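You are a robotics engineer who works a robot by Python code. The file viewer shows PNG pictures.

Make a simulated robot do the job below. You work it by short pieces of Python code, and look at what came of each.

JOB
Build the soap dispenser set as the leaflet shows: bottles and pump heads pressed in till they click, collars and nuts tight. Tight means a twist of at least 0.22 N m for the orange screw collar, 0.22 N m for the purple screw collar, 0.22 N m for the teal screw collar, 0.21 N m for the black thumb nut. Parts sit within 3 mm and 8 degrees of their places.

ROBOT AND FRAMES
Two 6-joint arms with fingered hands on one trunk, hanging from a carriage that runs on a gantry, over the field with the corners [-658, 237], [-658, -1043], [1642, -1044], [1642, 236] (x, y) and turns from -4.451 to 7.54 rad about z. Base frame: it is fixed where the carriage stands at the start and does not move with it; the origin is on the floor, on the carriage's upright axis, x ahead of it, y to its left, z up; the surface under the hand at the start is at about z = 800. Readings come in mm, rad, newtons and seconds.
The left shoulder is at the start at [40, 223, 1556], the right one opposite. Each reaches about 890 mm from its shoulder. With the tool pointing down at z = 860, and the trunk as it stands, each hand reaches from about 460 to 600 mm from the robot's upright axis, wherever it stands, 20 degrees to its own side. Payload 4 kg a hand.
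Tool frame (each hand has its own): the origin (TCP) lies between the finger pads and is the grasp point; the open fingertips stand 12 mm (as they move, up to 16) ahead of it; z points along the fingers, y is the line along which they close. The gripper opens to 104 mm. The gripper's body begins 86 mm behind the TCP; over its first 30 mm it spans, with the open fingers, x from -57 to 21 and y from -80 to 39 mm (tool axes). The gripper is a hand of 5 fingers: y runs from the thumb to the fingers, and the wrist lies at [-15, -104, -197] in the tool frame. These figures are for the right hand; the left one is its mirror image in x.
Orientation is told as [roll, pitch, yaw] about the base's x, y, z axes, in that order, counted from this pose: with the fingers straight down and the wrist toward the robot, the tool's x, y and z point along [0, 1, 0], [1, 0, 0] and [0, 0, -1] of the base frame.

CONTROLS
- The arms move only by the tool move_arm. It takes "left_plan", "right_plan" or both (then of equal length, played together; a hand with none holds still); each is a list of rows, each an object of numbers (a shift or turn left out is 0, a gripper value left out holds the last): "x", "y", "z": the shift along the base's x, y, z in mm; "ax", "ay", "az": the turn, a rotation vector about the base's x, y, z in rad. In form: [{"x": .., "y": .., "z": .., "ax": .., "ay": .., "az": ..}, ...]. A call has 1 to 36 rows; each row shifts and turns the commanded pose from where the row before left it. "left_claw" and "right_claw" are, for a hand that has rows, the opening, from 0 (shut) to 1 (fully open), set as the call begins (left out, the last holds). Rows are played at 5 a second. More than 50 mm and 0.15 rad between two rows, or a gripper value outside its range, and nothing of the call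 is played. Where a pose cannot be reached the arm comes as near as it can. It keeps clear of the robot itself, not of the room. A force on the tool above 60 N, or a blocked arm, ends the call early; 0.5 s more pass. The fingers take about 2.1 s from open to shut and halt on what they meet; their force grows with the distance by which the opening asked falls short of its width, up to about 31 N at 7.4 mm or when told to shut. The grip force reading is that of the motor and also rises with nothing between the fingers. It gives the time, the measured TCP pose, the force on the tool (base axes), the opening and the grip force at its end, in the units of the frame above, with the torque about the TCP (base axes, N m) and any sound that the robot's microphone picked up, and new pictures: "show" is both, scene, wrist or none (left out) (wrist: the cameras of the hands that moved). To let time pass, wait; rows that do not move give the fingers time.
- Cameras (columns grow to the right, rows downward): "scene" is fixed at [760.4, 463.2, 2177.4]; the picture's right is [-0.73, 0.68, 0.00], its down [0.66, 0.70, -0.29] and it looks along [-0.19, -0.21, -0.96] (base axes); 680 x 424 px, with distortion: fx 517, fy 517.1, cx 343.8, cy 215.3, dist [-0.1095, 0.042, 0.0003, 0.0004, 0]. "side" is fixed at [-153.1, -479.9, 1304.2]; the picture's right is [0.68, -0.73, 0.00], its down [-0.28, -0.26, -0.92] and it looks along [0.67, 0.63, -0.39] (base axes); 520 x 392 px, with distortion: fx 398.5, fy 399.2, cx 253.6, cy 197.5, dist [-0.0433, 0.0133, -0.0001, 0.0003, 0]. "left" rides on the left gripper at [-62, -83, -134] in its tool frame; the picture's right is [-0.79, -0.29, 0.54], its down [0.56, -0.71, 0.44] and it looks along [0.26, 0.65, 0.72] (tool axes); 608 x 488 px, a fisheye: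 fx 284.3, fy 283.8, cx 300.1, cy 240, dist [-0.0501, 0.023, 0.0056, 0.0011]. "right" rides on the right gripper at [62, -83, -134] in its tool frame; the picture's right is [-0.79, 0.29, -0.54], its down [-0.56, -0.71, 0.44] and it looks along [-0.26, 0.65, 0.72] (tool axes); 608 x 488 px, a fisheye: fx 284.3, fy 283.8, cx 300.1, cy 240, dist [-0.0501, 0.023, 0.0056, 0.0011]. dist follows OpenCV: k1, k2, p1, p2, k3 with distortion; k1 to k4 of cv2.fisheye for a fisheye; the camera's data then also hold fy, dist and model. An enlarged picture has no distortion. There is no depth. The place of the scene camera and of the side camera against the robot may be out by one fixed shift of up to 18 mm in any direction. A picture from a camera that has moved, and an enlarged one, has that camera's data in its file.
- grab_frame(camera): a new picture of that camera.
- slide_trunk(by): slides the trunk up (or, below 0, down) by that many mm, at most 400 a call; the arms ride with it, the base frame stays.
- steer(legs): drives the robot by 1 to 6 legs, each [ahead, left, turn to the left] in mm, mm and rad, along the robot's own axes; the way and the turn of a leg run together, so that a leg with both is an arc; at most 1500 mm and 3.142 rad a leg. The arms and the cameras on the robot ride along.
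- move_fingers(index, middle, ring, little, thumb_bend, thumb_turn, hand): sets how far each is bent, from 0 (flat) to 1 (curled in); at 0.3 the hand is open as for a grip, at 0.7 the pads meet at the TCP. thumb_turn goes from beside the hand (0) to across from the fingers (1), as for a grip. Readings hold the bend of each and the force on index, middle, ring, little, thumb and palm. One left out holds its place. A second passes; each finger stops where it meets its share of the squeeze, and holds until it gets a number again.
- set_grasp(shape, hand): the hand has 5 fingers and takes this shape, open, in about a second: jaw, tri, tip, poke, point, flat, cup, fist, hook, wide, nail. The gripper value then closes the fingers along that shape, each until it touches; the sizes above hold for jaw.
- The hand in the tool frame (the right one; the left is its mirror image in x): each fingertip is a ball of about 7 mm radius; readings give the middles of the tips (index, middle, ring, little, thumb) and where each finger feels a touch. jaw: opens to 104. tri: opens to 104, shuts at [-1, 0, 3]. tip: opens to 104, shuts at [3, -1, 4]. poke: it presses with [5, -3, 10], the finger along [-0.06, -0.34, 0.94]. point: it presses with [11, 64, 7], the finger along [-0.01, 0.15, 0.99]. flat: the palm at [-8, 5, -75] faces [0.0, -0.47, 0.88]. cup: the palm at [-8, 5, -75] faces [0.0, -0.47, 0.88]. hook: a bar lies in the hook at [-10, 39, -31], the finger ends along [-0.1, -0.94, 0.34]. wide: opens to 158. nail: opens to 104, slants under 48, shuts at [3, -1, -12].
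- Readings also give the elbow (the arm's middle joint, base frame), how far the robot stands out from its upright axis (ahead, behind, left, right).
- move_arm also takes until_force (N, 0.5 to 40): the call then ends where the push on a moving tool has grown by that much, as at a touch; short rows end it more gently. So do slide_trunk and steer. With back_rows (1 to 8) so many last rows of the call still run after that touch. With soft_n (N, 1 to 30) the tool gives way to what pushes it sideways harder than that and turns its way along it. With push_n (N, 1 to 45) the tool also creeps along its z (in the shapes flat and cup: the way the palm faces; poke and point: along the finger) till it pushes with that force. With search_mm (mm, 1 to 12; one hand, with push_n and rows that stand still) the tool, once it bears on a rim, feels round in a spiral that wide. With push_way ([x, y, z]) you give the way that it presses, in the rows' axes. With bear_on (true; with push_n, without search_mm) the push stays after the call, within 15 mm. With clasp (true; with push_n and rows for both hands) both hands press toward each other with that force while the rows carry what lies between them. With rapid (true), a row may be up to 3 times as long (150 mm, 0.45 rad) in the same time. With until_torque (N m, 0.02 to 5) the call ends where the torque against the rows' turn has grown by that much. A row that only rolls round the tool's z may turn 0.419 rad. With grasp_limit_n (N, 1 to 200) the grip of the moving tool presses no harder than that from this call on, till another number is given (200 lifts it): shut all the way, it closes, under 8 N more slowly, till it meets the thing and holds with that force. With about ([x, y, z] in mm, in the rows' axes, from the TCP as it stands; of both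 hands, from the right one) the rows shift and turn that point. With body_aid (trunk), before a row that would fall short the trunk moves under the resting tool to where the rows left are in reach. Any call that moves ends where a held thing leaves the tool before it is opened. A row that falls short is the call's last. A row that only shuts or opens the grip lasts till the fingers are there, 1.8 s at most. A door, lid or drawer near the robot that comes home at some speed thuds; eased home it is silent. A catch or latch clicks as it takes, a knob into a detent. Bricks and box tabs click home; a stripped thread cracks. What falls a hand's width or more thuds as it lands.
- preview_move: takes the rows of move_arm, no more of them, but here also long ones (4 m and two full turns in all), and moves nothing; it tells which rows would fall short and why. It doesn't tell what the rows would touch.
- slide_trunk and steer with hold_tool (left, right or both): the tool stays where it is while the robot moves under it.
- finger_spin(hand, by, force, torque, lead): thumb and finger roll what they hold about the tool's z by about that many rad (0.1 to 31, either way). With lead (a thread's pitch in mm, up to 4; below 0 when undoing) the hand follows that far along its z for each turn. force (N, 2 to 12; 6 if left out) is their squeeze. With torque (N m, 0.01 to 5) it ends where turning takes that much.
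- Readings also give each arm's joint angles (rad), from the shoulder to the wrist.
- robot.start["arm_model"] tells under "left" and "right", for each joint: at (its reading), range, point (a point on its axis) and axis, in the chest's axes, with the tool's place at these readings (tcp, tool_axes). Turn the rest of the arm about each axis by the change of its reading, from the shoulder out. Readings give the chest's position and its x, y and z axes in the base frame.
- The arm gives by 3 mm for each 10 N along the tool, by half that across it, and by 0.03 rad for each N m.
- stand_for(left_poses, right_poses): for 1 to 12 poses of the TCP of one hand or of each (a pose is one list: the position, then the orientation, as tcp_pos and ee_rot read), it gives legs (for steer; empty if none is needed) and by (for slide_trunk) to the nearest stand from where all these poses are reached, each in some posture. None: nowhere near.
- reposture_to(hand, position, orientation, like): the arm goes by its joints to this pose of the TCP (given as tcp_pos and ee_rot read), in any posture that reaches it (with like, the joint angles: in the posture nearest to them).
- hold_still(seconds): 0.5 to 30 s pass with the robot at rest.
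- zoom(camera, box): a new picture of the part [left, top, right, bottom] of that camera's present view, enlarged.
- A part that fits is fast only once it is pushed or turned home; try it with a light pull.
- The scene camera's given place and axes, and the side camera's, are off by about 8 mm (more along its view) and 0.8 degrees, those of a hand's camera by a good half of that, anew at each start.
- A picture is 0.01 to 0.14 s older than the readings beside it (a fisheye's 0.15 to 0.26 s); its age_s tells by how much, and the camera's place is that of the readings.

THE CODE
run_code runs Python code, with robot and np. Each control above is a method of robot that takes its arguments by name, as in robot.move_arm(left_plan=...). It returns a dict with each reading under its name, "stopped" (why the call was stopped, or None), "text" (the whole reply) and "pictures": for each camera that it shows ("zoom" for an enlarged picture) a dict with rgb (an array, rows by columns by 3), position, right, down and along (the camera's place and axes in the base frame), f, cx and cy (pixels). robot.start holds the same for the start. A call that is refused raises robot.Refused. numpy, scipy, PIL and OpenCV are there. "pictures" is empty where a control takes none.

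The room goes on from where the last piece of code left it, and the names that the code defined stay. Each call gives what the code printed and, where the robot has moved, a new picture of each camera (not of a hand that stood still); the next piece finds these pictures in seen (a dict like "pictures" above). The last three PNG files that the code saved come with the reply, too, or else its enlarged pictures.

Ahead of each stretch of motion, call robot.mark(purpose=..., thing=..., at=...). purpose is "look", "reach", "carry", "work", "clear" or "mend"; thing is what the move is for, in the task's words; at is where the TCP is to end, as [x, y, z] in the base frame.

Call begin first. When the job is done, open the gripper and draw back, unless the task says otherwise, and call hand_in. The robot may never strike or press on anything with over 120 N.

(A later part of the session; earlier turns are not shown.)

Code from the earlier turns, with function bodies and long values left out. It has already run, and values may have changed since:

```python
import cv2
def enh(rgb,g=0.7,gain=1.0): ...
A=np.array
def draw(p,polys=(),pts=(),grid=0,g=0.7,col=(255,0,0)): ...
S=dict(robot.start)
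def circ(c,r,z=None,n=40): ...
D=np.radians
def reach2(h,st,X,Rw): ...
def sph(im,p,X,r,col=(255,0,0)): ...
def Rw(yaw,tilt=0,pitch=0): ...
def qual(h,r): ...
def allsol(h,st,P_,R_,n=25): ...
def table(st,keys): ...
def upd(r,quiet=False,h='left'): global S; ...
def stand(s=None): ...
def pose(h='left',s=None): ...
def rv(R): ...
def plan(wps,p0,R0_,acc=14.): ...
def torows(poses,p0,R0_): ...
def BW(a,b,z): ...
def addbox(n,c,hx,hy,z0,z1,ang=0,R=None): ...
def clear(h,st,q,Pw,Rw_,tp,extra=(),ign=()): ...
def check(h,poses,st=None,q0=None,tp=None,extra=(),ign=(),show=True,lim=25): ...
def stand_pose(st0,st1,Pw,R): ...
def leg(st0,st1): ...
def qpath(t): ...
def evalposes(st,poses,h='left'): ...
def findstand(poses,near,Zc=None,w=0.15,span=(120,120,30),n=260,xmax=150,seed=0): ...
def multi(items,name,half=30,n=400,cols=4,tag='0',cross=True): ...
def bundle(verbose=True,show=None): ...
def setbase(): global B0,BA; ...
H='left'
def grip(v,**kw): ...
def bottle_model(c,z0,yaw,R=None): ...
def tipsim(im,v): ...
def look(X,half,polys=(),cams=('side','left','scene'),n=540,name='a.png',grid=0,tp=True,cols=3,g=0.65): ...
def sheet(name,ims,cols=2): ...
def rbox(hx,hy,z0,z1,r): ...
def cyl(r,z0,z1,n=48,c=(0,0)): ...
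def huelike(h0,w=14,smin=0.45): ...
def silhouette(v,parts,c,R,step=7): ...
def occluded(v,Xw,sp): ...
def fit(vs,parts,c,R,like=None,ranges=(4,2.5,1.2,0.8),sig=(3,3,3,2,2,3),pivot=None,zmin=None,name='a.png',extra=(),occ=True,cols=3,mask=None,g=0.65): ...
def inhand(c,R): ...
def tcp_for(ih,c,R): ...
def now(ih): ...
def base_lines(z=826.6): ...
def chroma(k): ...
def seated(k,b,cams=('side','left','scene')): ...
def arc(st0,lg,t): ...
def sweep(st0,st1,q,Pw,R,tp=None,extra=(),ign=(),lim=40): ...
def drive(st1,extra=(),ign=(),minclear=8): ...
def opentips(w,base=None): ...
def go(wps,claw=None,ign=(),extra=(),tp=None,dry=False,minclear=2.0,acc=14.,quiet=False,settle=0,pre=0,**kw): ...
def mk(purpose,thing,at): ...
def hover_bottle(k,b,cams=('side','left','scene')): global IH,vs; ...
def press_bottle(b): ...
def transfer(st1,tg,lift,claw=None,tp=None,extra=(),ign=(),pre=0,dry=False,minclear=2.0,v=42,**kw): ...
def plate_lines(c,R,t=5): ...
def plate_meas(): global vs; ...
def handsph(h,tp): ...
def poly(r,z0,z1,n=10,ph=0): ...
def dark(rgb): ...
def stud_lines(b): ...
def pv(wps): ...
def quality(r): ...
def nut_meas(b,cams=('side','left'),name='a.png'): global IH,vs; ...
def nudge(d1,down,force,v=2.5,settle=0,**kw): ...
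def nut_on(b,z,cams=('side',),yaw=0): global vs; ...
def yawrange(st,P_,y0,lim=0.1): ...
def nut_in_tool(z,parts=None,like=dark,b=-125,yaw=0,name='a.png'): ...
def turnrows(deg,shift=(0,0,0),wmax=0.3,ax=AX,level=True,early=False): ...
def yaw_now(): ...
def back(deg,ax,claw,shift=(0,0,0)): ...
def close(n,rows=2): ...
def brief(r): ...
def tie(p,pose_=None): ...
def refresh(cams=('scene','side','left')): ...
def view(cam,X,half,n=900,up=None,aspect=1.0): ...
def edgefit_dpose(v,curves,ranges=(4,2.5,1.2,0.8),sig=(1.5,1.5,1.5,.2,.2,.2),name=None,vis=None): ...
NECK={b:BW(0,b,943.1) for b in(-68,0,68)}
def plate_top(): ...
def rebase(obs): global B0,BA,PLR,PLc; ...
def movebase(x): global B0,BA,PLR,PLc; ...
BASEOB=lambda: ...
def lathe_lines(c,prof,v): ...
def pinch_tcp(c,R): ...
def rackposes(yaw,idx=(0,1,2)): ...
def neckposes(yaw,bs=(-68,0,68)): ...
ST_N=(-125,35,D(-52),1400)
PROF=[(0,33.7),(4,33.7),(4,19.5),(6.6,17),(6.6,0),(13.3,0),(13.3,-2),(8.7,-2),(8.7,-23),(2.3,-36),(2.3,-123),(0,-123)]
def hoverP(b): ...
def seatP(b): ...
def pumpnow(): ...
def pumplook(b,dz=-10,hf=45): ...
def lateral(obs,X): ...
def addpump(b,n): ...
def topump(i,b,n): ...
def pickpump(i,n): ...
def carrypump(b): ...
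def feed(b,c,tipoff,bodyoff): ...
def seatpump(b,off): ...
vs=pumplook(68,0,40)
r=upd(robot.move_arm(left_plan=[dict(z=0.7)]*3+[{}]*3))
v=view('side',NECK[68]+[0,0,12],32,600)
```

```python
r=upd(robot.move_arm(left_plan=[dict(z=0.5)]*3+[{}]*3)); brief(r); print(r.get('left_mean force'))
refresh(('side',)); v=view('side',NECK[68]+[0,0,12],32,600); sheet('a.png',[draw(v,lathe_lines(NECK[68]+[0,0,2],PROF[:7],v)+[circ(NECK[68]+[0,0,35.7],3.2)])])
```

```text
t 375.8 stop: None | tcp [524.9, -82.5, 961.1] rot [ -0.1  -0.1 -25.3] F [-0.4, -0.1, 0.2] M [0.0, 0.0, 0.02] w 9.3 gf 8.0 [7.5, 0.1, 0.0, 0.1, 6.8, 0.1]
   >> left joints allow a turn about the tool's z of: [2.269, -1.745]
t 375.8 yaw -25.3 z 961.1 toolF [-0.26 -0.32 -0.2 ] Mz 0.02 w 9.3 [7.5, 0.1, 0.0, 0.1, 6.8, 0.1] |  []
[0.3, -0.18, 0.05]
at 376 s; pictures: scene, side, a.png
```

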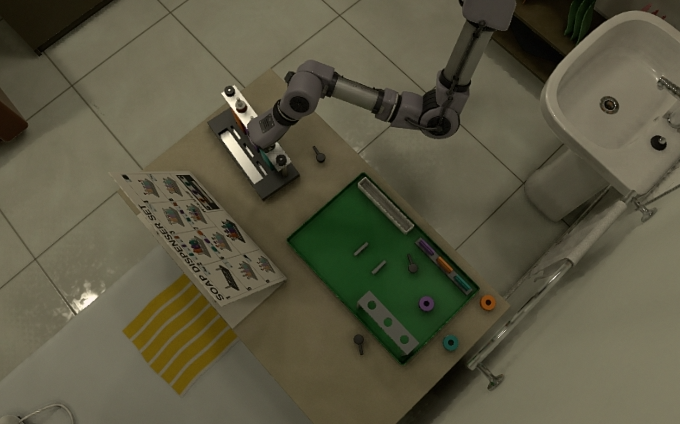

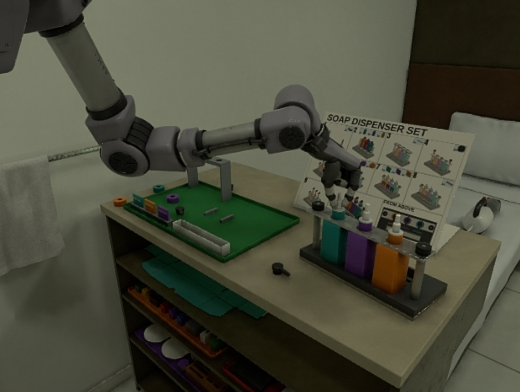

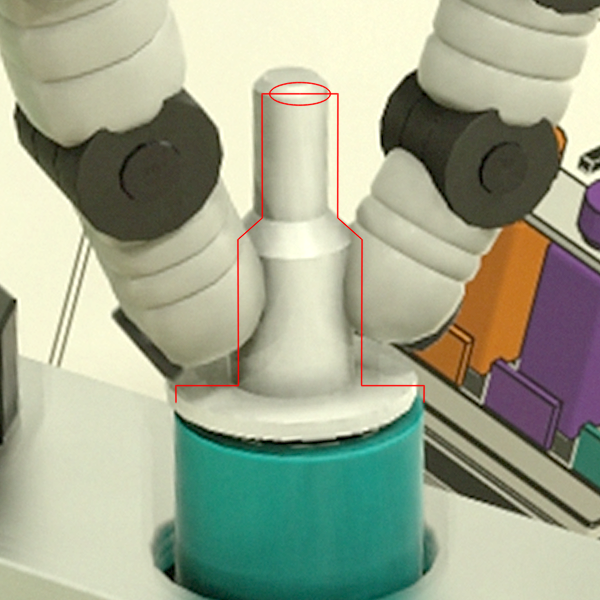

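```python
r=nudge([0.35,-0.6,-0.6],8,8,v=1.5); brief(r)
refresh(('side',)); v=view('side',NECK[68]+[0,0,12],32,600); sheet('a.png',[draw(v,lathe_lines(NECK[68]+[0,0,2],PROF[:7],v)+[circ(NECK[68]+[0,0,35.7],3.2)])])
```

```text
left 6 rows; unreachable [] margins [1.18 0.84 0.72 2.76 0.75 2.41] min|q6| 1.24 max dq 0.00 near: {'tealN': (-2.0, 'hand11', 5), 'plate': (15.3, 'hand11', 5), 'teal': (22.0, 'hand11', 5)}
t 377.6 stop: stopped in row 6 (left hand): the force on the tool changed by as much as was asked; the commanded pose now lies on the row's line, as far along as the tool got | tcp [525.1, -85.6, 957.6] rot [ -0.1  -0.1 -25.3] F [-0.2, 0.4, 2.7] M [-0.02, 0.0, 0.02] w 9.2 gf 7.8 [7.4, 0.0, 0.0, 0.0, 7.5, 0.0]
   >> left joints allow a turn about the tool's z of: [2.269, -1.745] / stopped in row 6 (left hand): the force on the tool changed by as much as was asked; the commanded pose now lies on the row's line, as far along as the tool got
   off target [-0.15 -2.5   5.1 ] [0. 0. 0.]
t 377.6 yaw -25.3 z 957.6 toolF [ 0.27 -0.35 -2.7 ] Mz 0.02 w 9.2 [7.4, 0.0, 0.0, 0.0, 7.5, 0.0] | stopped in row 6 (left hand): the force on the tool changed by as much []
at 378 s; pictures: scene, side, a.png
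```

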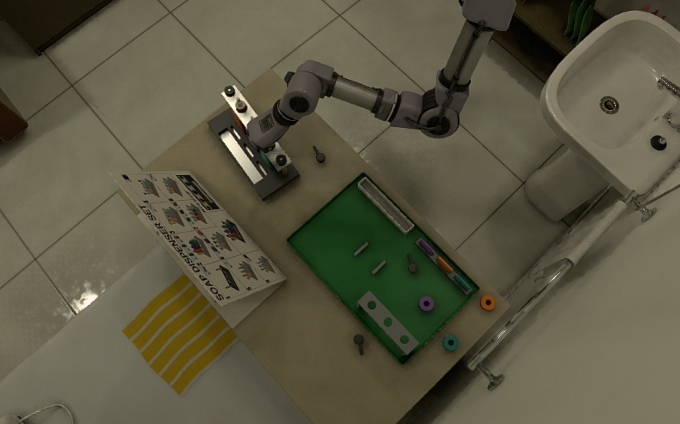

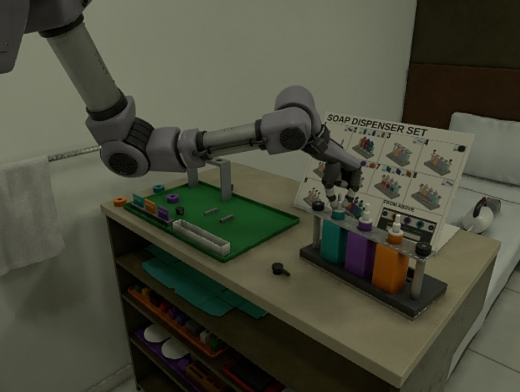

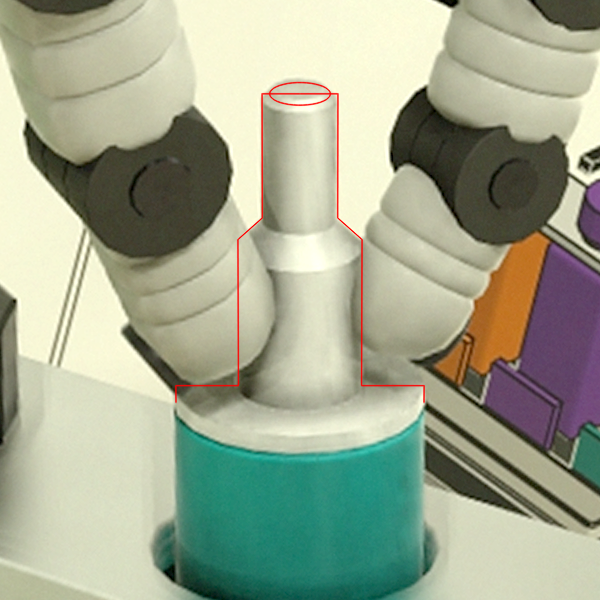

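```python
p0,R_=pose(); P3=A([525.1,-84.4,p0[2]])
dN=NECK[0]-NECK[68]; tg=p0+dN+[0,0.6,2.8]
mk('mend','purple bottle',tg)
tp=opentips(30)
addpump(68,'pumpT')
r=go([(p0+[0,0,50],R_,20,16),(tg+[0,0,47],R_,24,16),(tg,R_,12)],claw=0.28,tp=tp,pre=2,ign=('pumpT','tealN','pumpP','purpleN'),acc=8,settle=2)
refresh(); ims=[]
for cam in ('side','left','scene'):
    v=view(cam,NECK[0]+[0,0,12],40,560); vs[cam]=v; ims.append(tipsim(draw(v,lathe_lines(NECK[0]+[0,0,2],PROF[:7],v)),v))
sheet('a.png',ims,3); print(pumpnow()-NECK[0],S['left_fingertips'])
```

```text
left 11 rows; unreachable [] margins [1.19 0.64 0.63 2.72 0.58 2.4 ] min|q6| 1.28 max dq 0.08 near: {'plate': (23.2, 'hand11', 10)}
t 381.8 stop: None | tcp [518.3, -150.9, 961.0] rot [ -0.1   0.1 -25.3] F [-0.2, 0.5, 0.6] M [0.02, 0.01, 0.02] w 30.3 gf 0.1 [0.0, 0.1, 0.0, 0.0, 0.0, 0.0]
   >> left joints allow a turn about the tool's z of: [2.443, -2.443]
   off target [1.27 1.62 0.6 ] [0.05 0.1  0.  ]
[ 1.39 -0.03  3.2 ] [[-7.5, 21.6, 4.3], [10.7, -4.3, -47.5], [26.6, -7.3, -54.9], [41.6, -9.8, -62.9], [0.3, -21.7, 2.8]]
at 382 s; pictures: scene, left, side, a.png
```

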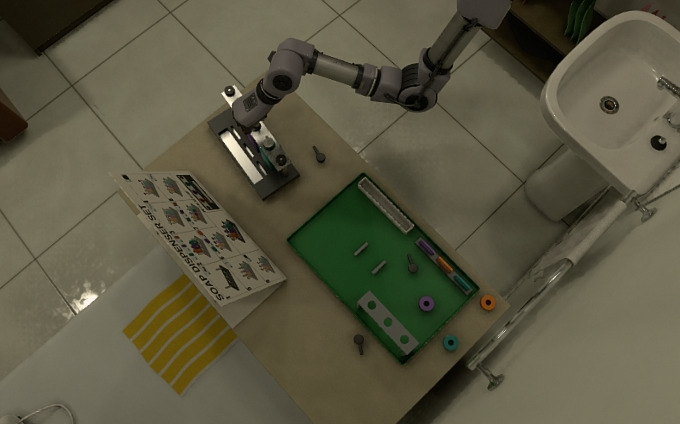

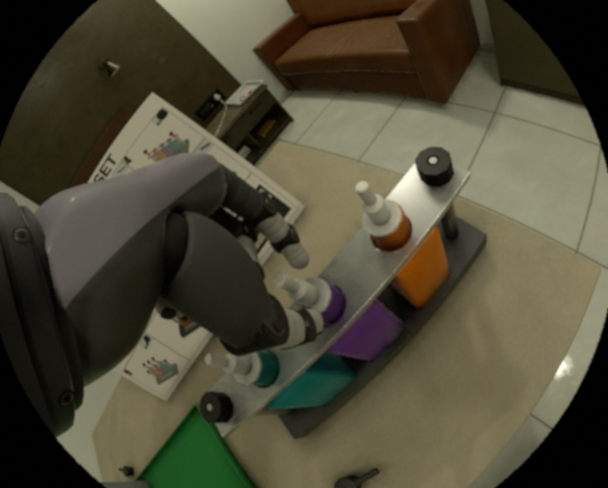

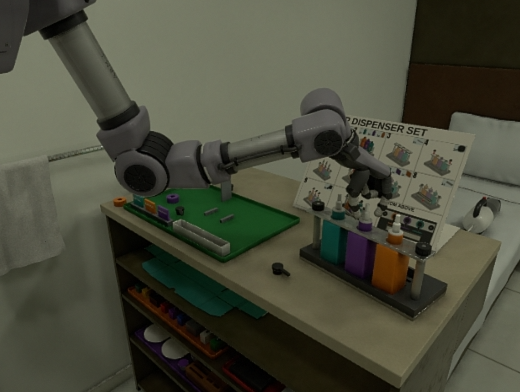

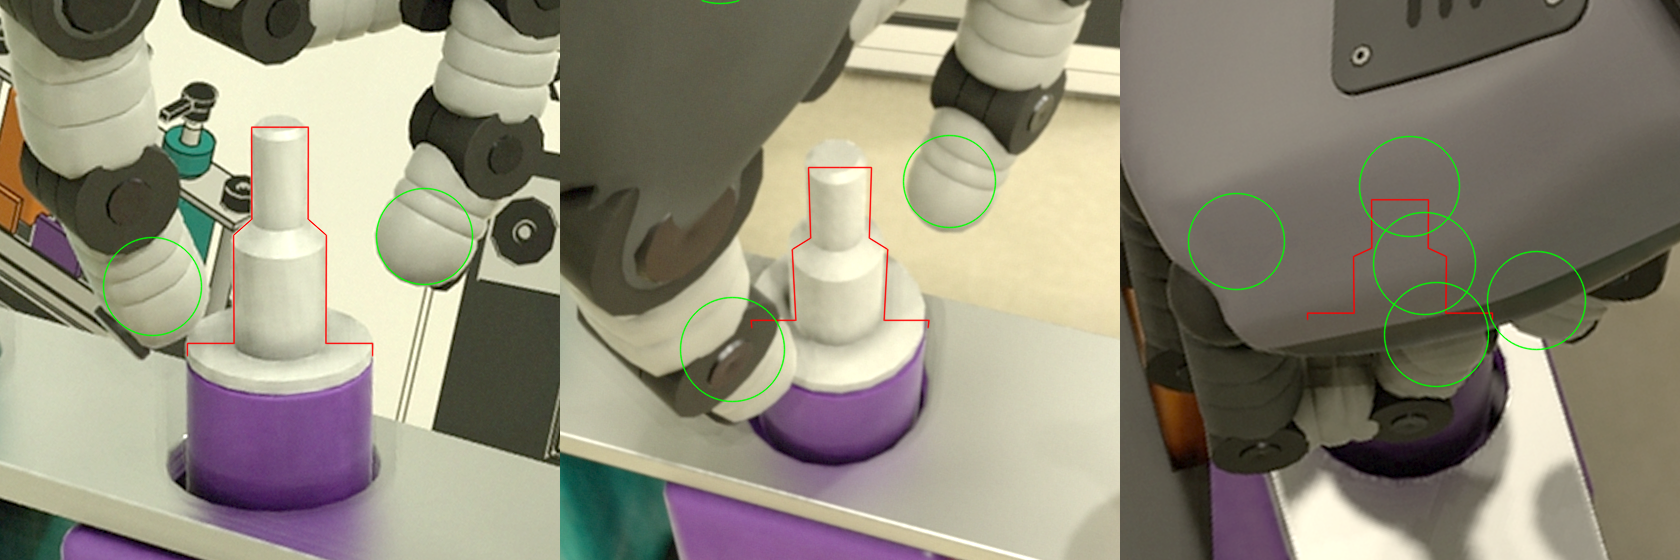

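```python
r=upd(robot.move_arm(left_plan=[dict(x=-0.5,y=0.4),{}],left_claw=0.0,grasp_limit_n=8),quiet=True); brief(r)
r=upd(robot.move_arm(left_plan=[dict(z=-1.3)]*8,until_force=10)); brief(r)
refresh(('side',)); v=view('side',NECK[0]+[0,0,12],32,600); sheet('a.png',[draw(v,lathe_lines(NECK[0]+[0,0,2],PROF[:7],v)+[circ(NECK[0]+[0,0,35.7],3.2)])])
```

```text
t 383.5 yaw -25.3 z 960.5 toolF [ 0.26  0.1  -1.4 ] Mz 0.02 w 6.1 [5.0, 0.0, 0.1, 0.1, 5.7, 0.0] |  []
t 385.4 stop: stopped in row 7 (left hand): the force on the tool changed by as much as was asked; the commanded pose now lies on the row's line, as far along as the tool got | tcp [516.5, -152.1, 959.4] rot [ -0.1  -0.1 -25.3] F [-1.1, -0.3, 3.4] M [0.0, 0.01, 0.0] w 6.5 gf 8.2 [8.0, 0.0, 0.0, 0.1, 7.9, 0.0]
   >> left joints allow a turn about the tool's z of: [2.443, -2.443] / stopped in row 7 (left hand): the force on the tool changed by as much as was asked; the commanded pose now lies on the row's line, as far along as the tool got
t 385.4 yaw -25.3 z 959.4 toolF [-0.74 -0.86 -3.4 ] Mz 0.0 w 6.5 [8.0, 0.0, 0.0, 0.1, 7.9, 0.0] | stopped in row 7 (left hand): the force on the tool changed by as much []
at 385 s; pictures: scene, left, side, a.png
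```

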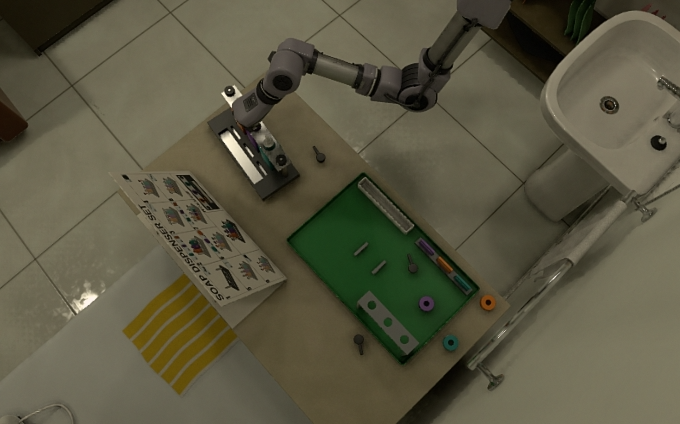

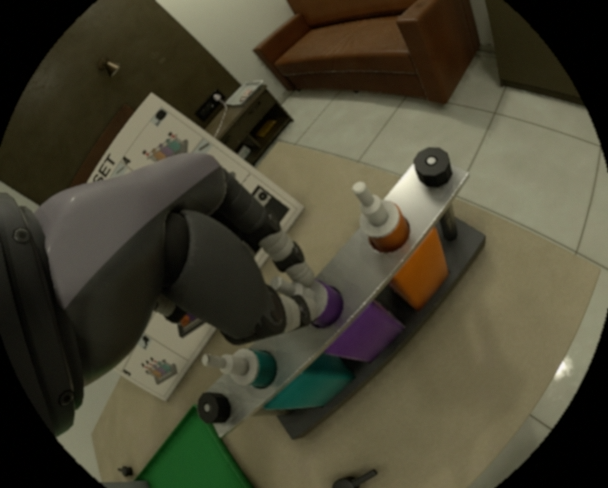

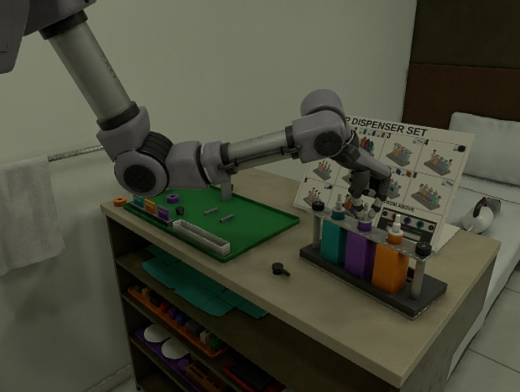

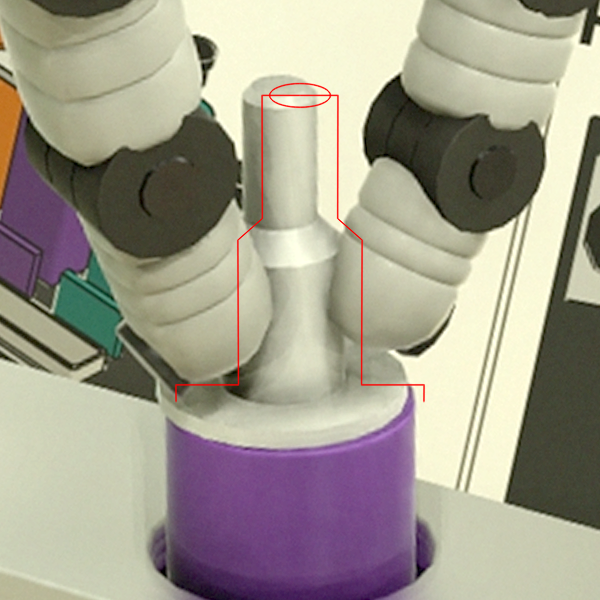

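```python
refresh(); ims=[]
L=[circ(NECK[0],13.3),circ(NECK[0]-[0,0,17.7],13.3),circ(NECK[0]+[0,0,35.7],3.2)]
for cam in ('side','scene','left'):
    v=view(cam,NECK[0]+[0,0,-5],32,560); vs[cam]=v; ims.append(draw(v,L+lathe_lines(NECK[0],[(13.3,0),(13.3,-17.7)],v)))
for cam in ('side','scene'):
    v=view(cam,NECK[0]+[0,0,-80],75,560); ims.append(draw(v,base_lines()))
sheet('a.png',ims,3); print(S['left_fingertips'],vs['side']['right'],vs['scene']['right'])
```

```text
[[-6.0, 6.0, 3.7], [9.8, -2.2, -59.5], [27.3, -4.3, -65.6], [43.1, -7.3, -69.5], [1.5, -14.2, 2.8]] [ 0.68 -0.73  0.  ] [-0.73  0.68  0.  ]
at 385 s; pictures: a.png
```

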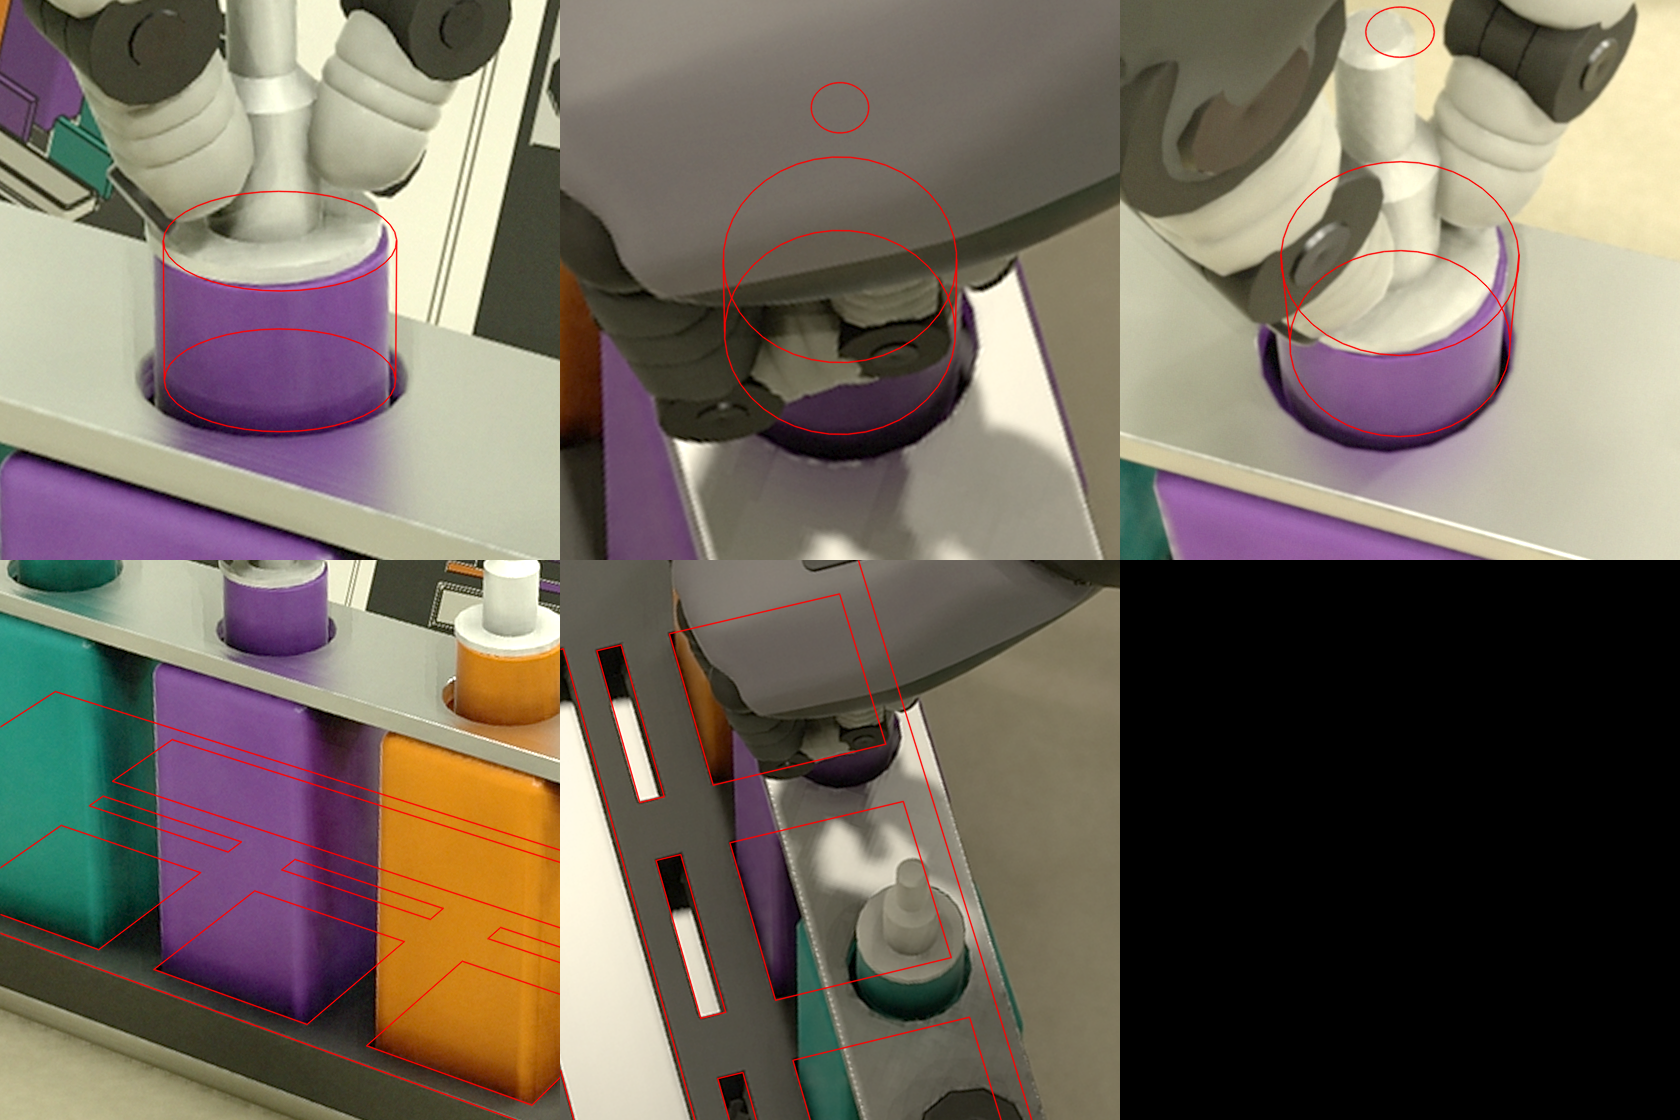

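```python
def snapviews(b):
    refresh(('side',))
    return [view('side',NECK[b]+[0,0,-105],36,600),view('side',NECK[b]+[0,0,-2],36,600)]
V0=snapviews(0)
r=upd(robot.move_arm(left_plan=[dict(x=0.8,y=-0.45)]*2+[{}]*2)); brief(r); print(S['left_fingertips'],r.get('left_mean force'))
V1=snapviews(0)
def dif(a,b):
    a=enh(a['rgb'],0.6).astype(float); b=enh(b['rgb'],0.6).astype(float); return np.clip(128+3*(b-a),0,255).astype(np.uint8)
sheet('a.png',[draw(V1[0],base_lines()),dif(V0[0],V1[0]),draw(V1[1],L+lathe_lines(NECK[0],[(13.3,0),(13.3,-17.7)],V1[1])),dif(V0[1],V1[1])],2)
```

```text
t 386.3 stop: None | tcp [519.0, -151.6, 959.4] rot [ -0.1  -0.1 -25.3] F [0.0, -0.2, 2.8] M [0.01, -0.01, 0.01] w 6.5 gf 7.5 [7.8, 0.0, 0.0, 0.0, 7.9, 0.0]
   >> left joints allow a turn about the tool's z of: [2.443, -2.269]
t 386.3 yaw -25.3 z 959.4 toolF [-0.18  0.09 -2.8 ] Mz 0.01 w 6.5 [7.8, 0.0, 0.0, 0.0, 7.9, 0.0] |  []
[[-6.3, 7.1, 3.8], [9.8, -2.2, -59.5], [27.3, -4.3, -65.6], [43.1, -7.3, -69.5], [1.5, -14.2, 2.8]] [-0.84, -0.14, 2.76]
at 386 s; pictures: scene, side, a.png
```

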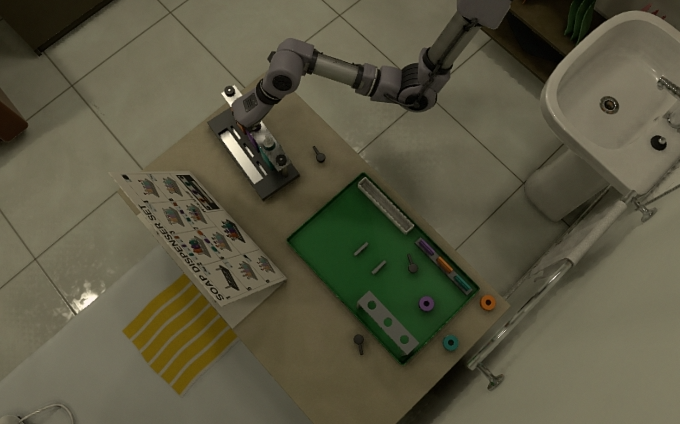

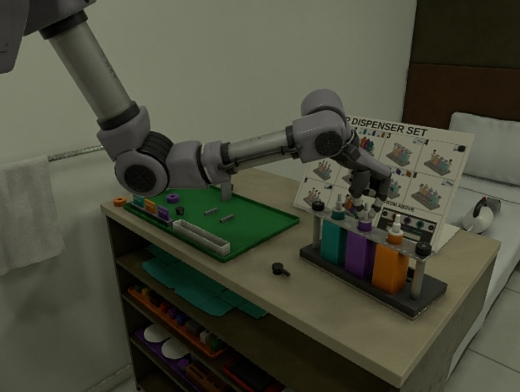

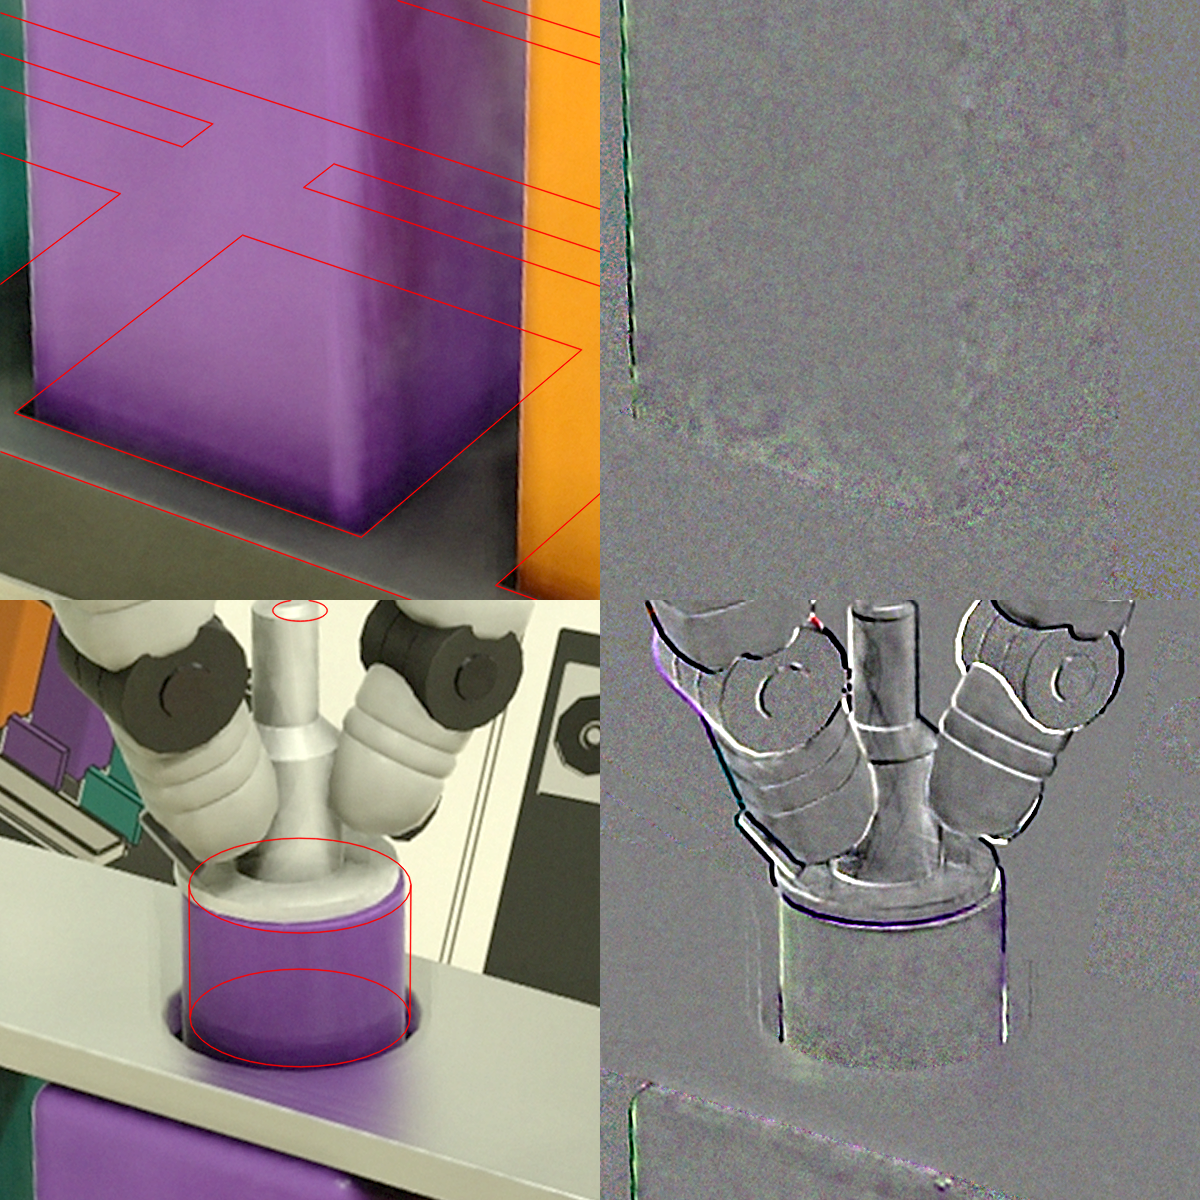

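```python
r=upd(robot.move_arm(left_plan=[dict(x=-0.1,y=-1.0)]*2+[{}]*3)); brief(r); print(S['left_fingertips'],r.get('left_mean force'))
V2=snapviews(0); refresh()
ims=[draw(V2[1],L+lathe_lines(NECK[0],[(13.3,0),(13.3,-17.7)],V2[1])),dif(V1[1],V2[1]),dif(V1[0],V2[0])]
for cam in ('scene','left'):
    v=view(cam,NECK[0]+[0,0,-5],32,600); vs[cam]=v; ims.append(draw(v,L))
sheet('a.png',[cv2.resize(i,(560,560)) for i in ims],3)
```

```text
t 387.4 stop: None | tcp [518.2, -154.2, 958.6] rot [ -0.1   0.1 -25.3] F [-1.2, 0.1, 3.0] M [0.01, 0.0, -0.01] w 6.5 gf 8.0 [7.5, 0.0, 0.0, 0.0, 8.9, 0.1]
   >> left joints allow a turn about the tool's z of: [2.443, -2.269] / heard: snap
t 387.4 yaw -25.3 z 958.6 toolF [-0.42 -1.13 -3.  ] Mz -0.01 w 6.5 [7.5, 0.0, 0.0, 0.0, 8.9, 0.1] |  ['heard: snap']
[[-6.1, 6.0, 3.5], [9.8, -2.2, -59.5], [27.3, -4.3, -65.6], [43.1, -7.3, -69.5], [-0.6, -13.5, 2.9]] [-1.81, -0.51, 3.08]
at 387 s; pictures: scene, side, a.png
```

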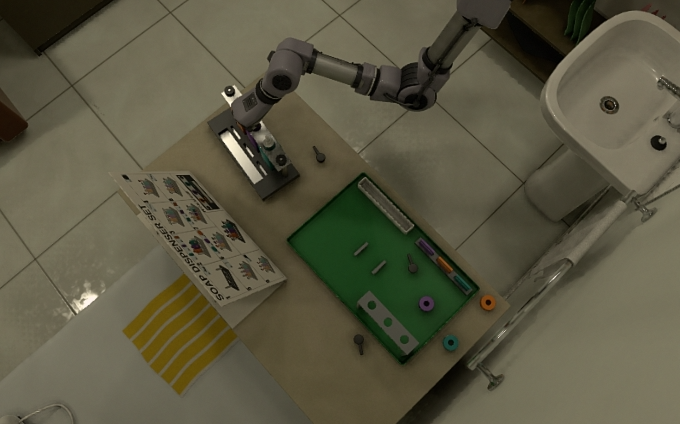

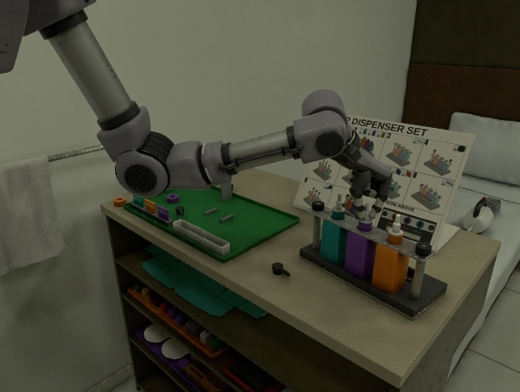

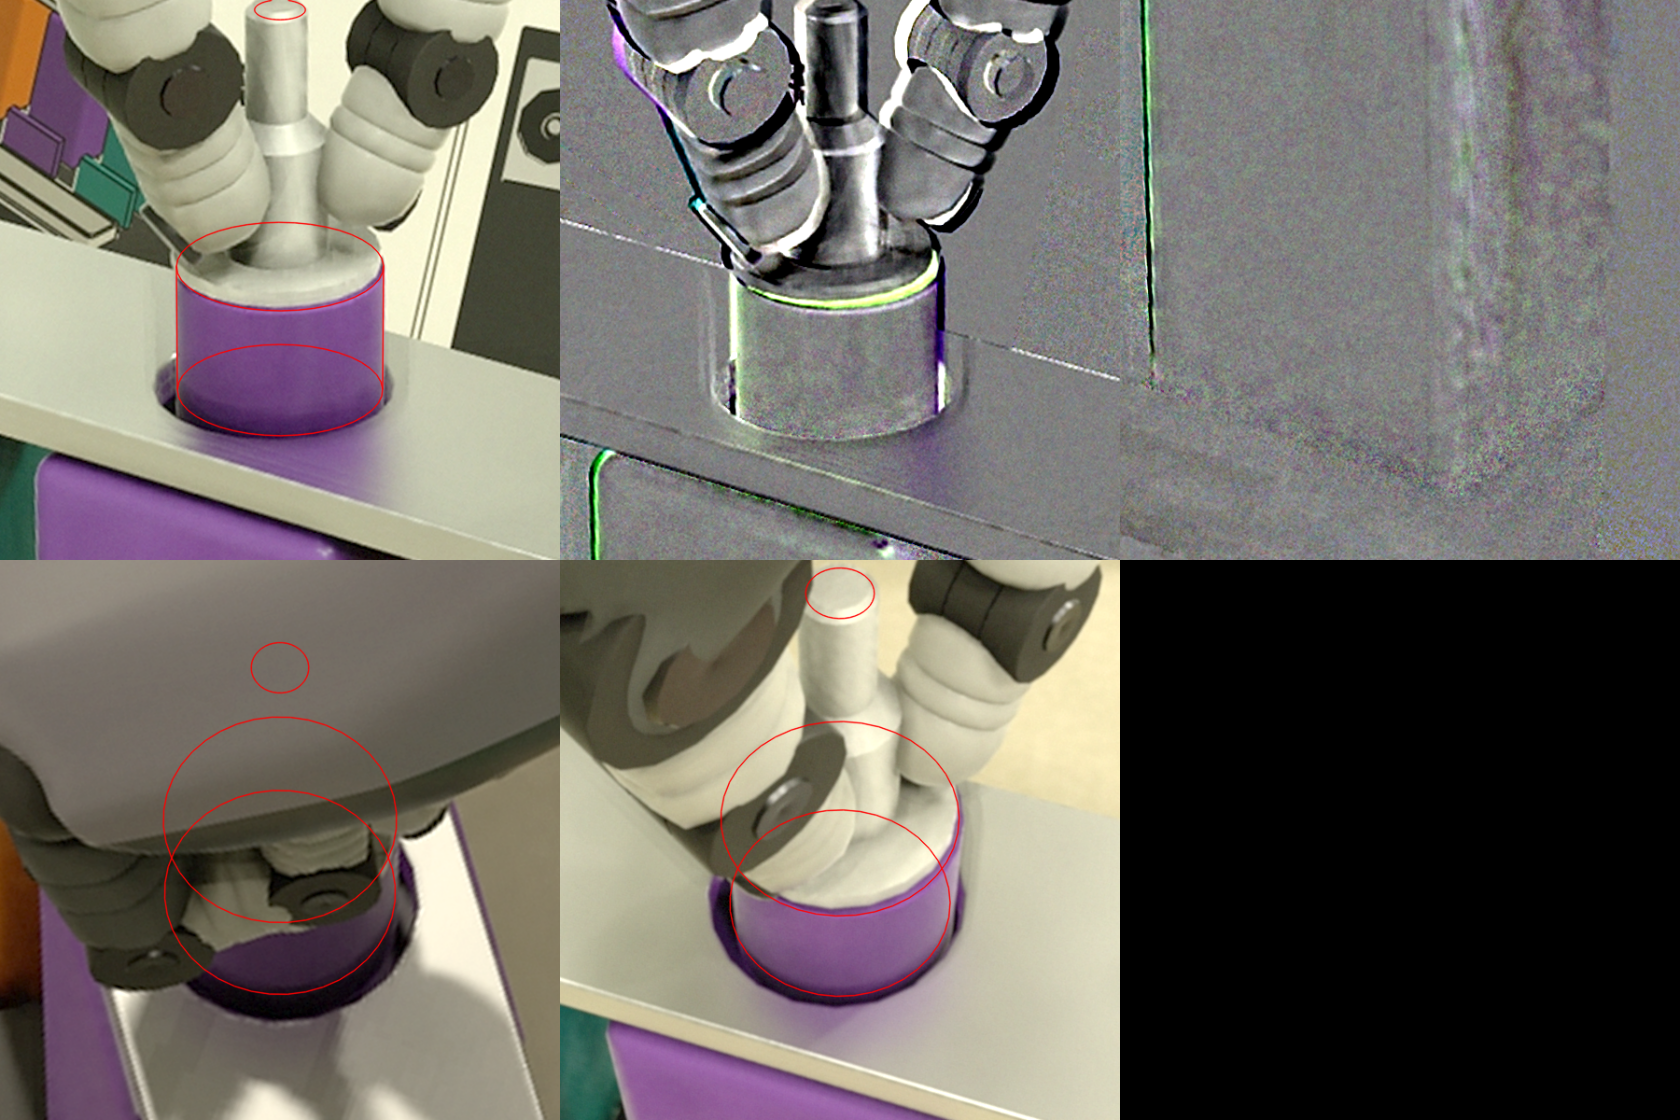

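```python
TC=A([0.7,0.0,3.5])   # tri grasp centre in tool frame
COL={'orange':A([375.3,593.7,817.7]),'purple':A([495.9,484.7,821.4]),'teal':A([520.9,598.3,817.2])}
def colpick(n,yaw): R=Rw(yaw); return COL[n]-[0,0,6.0]-R@TC,R
def tritips(w):
    return A([[-8.5,w/2+7,3.5],[10,w/2+7,4],[26,-7,-55],[42,-10,-62],[0,-w/2-7.5,2.7]])
def clr(st,P_,R,tp,ign=(),extra=()):
    r=reach2(H,st,P_,R)
    if not r[1]: return None
    d=clear(H,st,r[0],P_,R,tp,extra,ign); return round(quality(r),2),{k:(round(float(v[0])),v[1]) for k,v in d.items() if v[0]<25}
for n,cn in (('orange','colO'),('purple','colP'),('teal','colT')):
    for yaw in (35,50,65):
        P_,R=colpick(n,yaw)
        print(n,yaw)
        for st in [(-95,35,D(-13),1400),(-40,35,D(-13),1400),(0,0,D(-10),1400),(-60,60,D(-5),1400)]:
            print('    ',np.round([st[0],st[1],np.degrees(st[2])]),clr(st,P_,R,tritips(56),ign=(cn,'table','gtray')),evalposes(st,[(P_+[0,0,70],R)]))
for b in (-68,0,68):
    for st in [ST_N,(-160,20,D(-50),1400),(-110,20,D(-48),1400),(-180,0,D(-45),1400)]:
        print(b,np.round([st[0],st[1],np.degrees(st[2])]),yawrange(st,NECK[b]+[0,0,5],-30),yawrange(st,NECK[b]+[0,0,65],-30))
```

```text
orange 35
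     [-95.  35. -13.] (np.float64(0.47), {'rim1': (10, 'hand27'), 'rim4': (11, 'hand27')}) [0.39]
     [-40.  35. -13.] (np.float64(0.42), {'rim1': (10, 'hand27'), 'rim4': (11, 'hand27')}) [0.17]
     [  0.   0. -10.] (np.float64(0.34), {'rim1': (10, 'hand27'), 'rim4': (11, 'hand27')}) [0.08]
     [-60.  60.  -5.] (0.6, {'rim1': (10, 'hand27'), 'rim4': (11, 'hand27')}) [0.6]
orange 50
     [-95.  35. -13.] (0.6, {'rim1': (1, 'hand27'), 'rim4': (3, 'hand27')}) [0.49]
     [-40.  35. -13.] (np.float64(0.6), {'rim1': (1, 'hand27'), 'rim4': (3, 'hand27')}) [0.3]
     [  0.   0. -10.] (np.float64(0.52), {'rim1': (1, 'hand27'), 'rim4': (3, 'hand27')}) [0.22]
     [-60.  60.  -5.] (0.6, {'rim1': (1, 'hand27'), 'rim4': (3, 'hand27')}) [0.6]
orange 65
     [-95.  35. -13.] (0.6, {'rim1': (-8, 'hand27'), 'rim4': (-6, 'hand27'), 'holder': (16, 'hand27')}) [0.54]
     [-40.  35. -13.] (0.6, {'rim1': (-8, 'hand27'), 'rim4': (-6, 'hand27'), 'holder': (16, 'hand27')}) [0.4]
     [  0.   0. -10.] (0.6, {'rim1': (-8, 'hand27'), 'rim4': (-6, 'hand27'), 'holder': (16, 'hand27')}) [0.33]
     [-60.  60.  -5.] (0.6, {'rim1': (-8, 'hand27'), 'rim4': (-6, 'hand27'), 'holder': (16, 'hand27')}) [0.6]
purple 35
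     [-95.  35. -13.] (0.6, {}) [0.6]
     [-40.  35. -13.] (0.6, {}) [0.6]
     [  0.   0. -10.] (0.6, {}) [0.6]
     [-60.  60.  -5.] (0.6, {}) [0.6]
purple 50
     [-95.  35. -13.] (np.float64(0.57), {}) [0.6]
     [-40.  35. -13.] (0.6, {}) [0.6]
     [  0.   0. -10.] (0.6, {}) [0.6]
     [-60.  60.  -5.] (0.6, {}) [0.6]
purple 65
     [-95.  35. -13.] (np.float64(0.5), {}) [0.6]
     [-40.  35. -13.] (0.6, {}) [0.6]
     [  0.   0. -10.] (0.6, {}) [0.6]
     [-60.  60.  -5.] (np.float64(0.55), {}) [0.6]
teal 35
     [-95.  35. -13.] (np.float64(0.05), {'rim4': (7, 'hand27')}) [0.41]
     [-40.  35. -13.] (np.float64(0.39), {'rim4': (7, 'hand27')}) [0.51]
     [  0.   0. -10.] (np.float64(0.37), {'rim4': (7, 'hand27')}) [0.47]
     [-60.  60.  -5.] (np.float64(0.32), {'rim4': (7, 'hand27')}) [0.57]
teal 50
     [-95.  35. -13.] (np.float64(-0.06), {'rim4': (0, 'hand27')}) [0.42]
     [-40.  35. -13.] (np.float64(0.42), {'rim4': (0, 'hand27')}) [0.56]
     [  0.   0. -10.] (np.float64(0.44), {'rim4': (0, 'hand27')}) [0.55]
     [-60.  60.  -5.] (np.float64(0.26), {'rim4': (0, 'hand27')}) [0.55]
teal 65
     [-95.  35. -13.] None [0.35]
     [-40.  35. -13.] (np.float64(0.37), {'rim4': (-4, 'hand27')}) [0.54]
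     [  0.   0. -10.] (np.float64(0.4), {'rim4': (-4, 'hand27')}) [0.55]
     [-60.  60.  -5.] (np.float64(0.14), {'rim4': (-4, 'hand27')}) [0.48]
-68 [-125.   35.  -52.] [-138, 72] [-150, 66]
-68 [-160.   20.  -50.] [-120, 60] [-132, 72]
-68 [-110.   20.  -48.] [-144, 72] [-144, 66]
-68 [-180.    0.  -45.] [-108, 48] [-120, 60]
0 [-125.   35.  -52.] [-156, 78] [-138, 54]
0 [-160.   20.  -50.] [-132, 84] [-144, 66]
0 [-110.   20.  -48.] [-150, 78] [-132, 54]
0 [-180.    0.  -45.] [-114, 72] [-126, 84]
68 [-125.   35.  -52.] [-150, 66] [-138, 42]
68 [-160.   20.  -50.] [-144, 84] [-132, 54]
68 [-110.   20.  -48.] [-144, 66] [-132, 48]
68 [-180.    0.  -45.] [-120, 90] [-138, 72]
at 387 s; pictures: none, as the robot has not moved
```

```python
ST_C=(-55,55,D(-7),1400)
def clr(st,P_,R,tp,ign=(),extra=(),lim=25):
    r=reach2(H,st,P_,R)
    if not r[1]: return None
    d=clear(H,st,r[0],P_,R,tp,extra,ign); return round(float(quality(r)),2),{k:(round(float(v[0])),v[1]) for k,v in d.items() if v[0]<lim}
for n,cn in (('orange','colO'),('teal','colT')):
    for yaw in (10,20,27,35):
        P_,R=colpick(n,yaw)
        for st in [ST_C,(-40,40,D(-8),1400)]:
            print(n,yaw,np.round([st[0],st[1],np.degrees(st[2])]),clr(st,P_,R,tritips(54),ign=(cn,'table','gtray'),lim=60),clr(st,P_+[0,0,80],R,tritips(104),lim=60))
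ims=[]
for n in COL:
    v=view('scene',COL[n],45,560); ims.append(draw(v,[circ(COL[n],19.5),circ(COL[n],7.75)]))
for n in COL:
    v=view('side',COL[n]-[0,0,8],45,560); ims.append(draw(v,[circ(COL[n],19.5),circ(COL[n],7.75),circ(COL[n]-[0,0,17],19.5)]))
sheet('a.png',ims,3)
```

```text
orange 10 [-55.  55.  -7.] (0.36, {'rim1': (24, 'hand27'), 'rim4': (21, 'hand11'), 'holder': (37, 'hand11'), 'tT': (48, 'hand14'), 'rail': (6, 'hand2'), 'towel': (19, 'hand3'), 'wall': (57, 'hand26')}) (0.28, {'rail': (-15, 'hand9'), 'wall': (57, 'hand26')})
orange 10 [-40.  40.  -8.] (0.29, {'rim1': (24, 'hand27'), 'rim4': (21, 'hand11'), 'holder': (37, 'hand11'), 'tT': (48, 'hand14'), 'rail': (6, 'hand2'), 'towel': (19, 'hand3'), 'wall': (57, 'hand26')}) (0.15, {'rail': (-15, 'hand9'), 'wall': (57, 'hand26')})
orange 20 [-55.  55.  -7.] (0.43, {'rim1': (19, 'hand27'), 'rim4': (19, 'hand27'), 'holder': (43, 'hand27'), 'tT': (54, 'hand14'), 'rail': (18, 'hand2'), 'towel': (32, 'hand3'), 'wall': (56, 'hand26')}) (0.35, {'rail': (-15, 'hand9'), 'wall': (56, 'hand26')})
orange 20 [-40.  40.  -8.] (0.37, {'rim1': (19, 'hand27'), 'rim4': (19, 'hand27'), 'holder': (43, 'hand27'), 'tT': (54, 'hand14'), 'rail': (18, 'hand2'), 'towel': (32, 'hand3'), 'wall': (56, 'hand26')}) (0.21, {'rail': (-15, 'hand9'), 'wall': (56, 'hand26')})
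orange 27 [-55.  55.  -7.] (0.49, {'rim1': (15, 'hand27'), 'rim4': (16, 'hand27'), 'holder': (39, 'hand27'), 'tT': (52, 'hand29'), 'rail': (26, 'hand4'), 'towel': (43, 'hand3'), 'wall': (56, 'hand26')}) (0.41, {'rail': (-14, 'hand9'), 'wall': (56, 'hand26')})
orange 27 [-40.  40.  -8.] (0.43, {'rim1': (15, 'hand27'), 'rim4': (16, 'hand27'), 'holder': (39, 'hand27'), 'tT': (52, 'hand29'), 'rail': (26, 'hand4'), 'towel': (43, 'hand3'), 'wall': (56, 'hand26')}) (0.27, {'rail': (-14, 'hand9'), 'wall': (56, 'hand26')})
orange 35 [-55.  55.  -7.] (0.57, {'rim1': (10, 'hand27'), 'rim4': (11, 'hand27'), 'holder': (34, 'hand27'), 'tT': (47, 'hand29'), 'rail': (30, 'hand6'), 'towel': (57, 'hand3'), 'wall': (58, 'hand26')}) (0.47, {'rail': (-12, 'hand9'), 'wall': (58, 'hand26')})
orange 35 [-40.  40.  -8.] (0.51, {'rim1': (10, 'hand27'), 'rim4': (11, 'hand27'), 'holder': (34, 'hand27'), 'tT': (47, 'hand29'), 'rail': (30, 'hand6'), 'towel': (57, 'hand3'), 'wall': (58, 'hand26')}) (0.34, {'rail': (-12, 'hand9'), 'wall': (58, 'hand26')})
teal 10 [-55.  55.  -7.] (0.23, {'rim4': (21, 'hand27'), 'rail': (1, 'hand2'), 'wall': (52, 'hand26'), 'rleg2': (59, 'hand13')}) (0.46, {'rail': (-20, 'hand9'), 'wall': (52, 'hand26'), 'rack': (56, 'hand13'), 'rleg2': (57, 'hand12')})
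teal 10 [-40.  40.  -8.] (0.24, {'rim4': (21, 'hand27'), 'rail': (1, 'hand2'), 'wall': (52, 'hand26'), 'rleg2': (59, 'hand13')}) (0.43, {'rail': (-20, 'hand9'), 'wall': (52, 'hand26'), 'rack': (56, 'hand13'), 'rleg2': (57, 'hand12')})
teal 20 [-55.  55.  -7.] (0.29, {'rim4': (16, 'hand27'), 'rail': (14, 'hand2'), 'wall': (51, 'hand26')}) (0.52, {'rail': (-19, 'hand9'), 'wall': (51, 'hand26')})
teal 20 [-40.  40.  -8.] (0.3, {'rim4': (16, 'hand27'), 'rail': (14, 'hand2'), 'wall': (51, 'hand26')}) (0.49, {'rail': (-19, 'hand9'), 'wall': (51, 'hand26')})
teal 27 [-55.  55.  -7.] (0.33, {'rim4': (12, 'hand27'), 'rail': (22, 'hand4'), 'wall': (52, 'hand26')}) (0.56, {'rail': (-18, 'hand9'), 'wall': (52, 'hand26')})
teal 27 [-40.  40.  -8.] (0.35, {'rim4': (12, 'hand27'), 'rail': (22, 'hand4'), 'wall': (52, 'hand26')}) (0.53, {'rail': (-18, 'hand9'), 'wall': (52, 'hand26')})
teal 35 [-55.  55.  -7.] (0.36, {'rim4': (8, 'hand27'), 'rail': (28, 'hand4'), 'wall': (53, 'hand26')}) (0.59, {'rail': (-17, 'hand9'), 'wall': (53, 'hand26')})
teal 35 [-40.  40.  -8.] (0.39, {'rim4': (8, 'hand27'), 'rail': (28, 'hand4'), 'wall': (53, 'hand26')}) (0.58, {'rail': (-17, 'hand9'), 'wall': (53, 'hand26')})
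at 387 s; pictures: a.png
```

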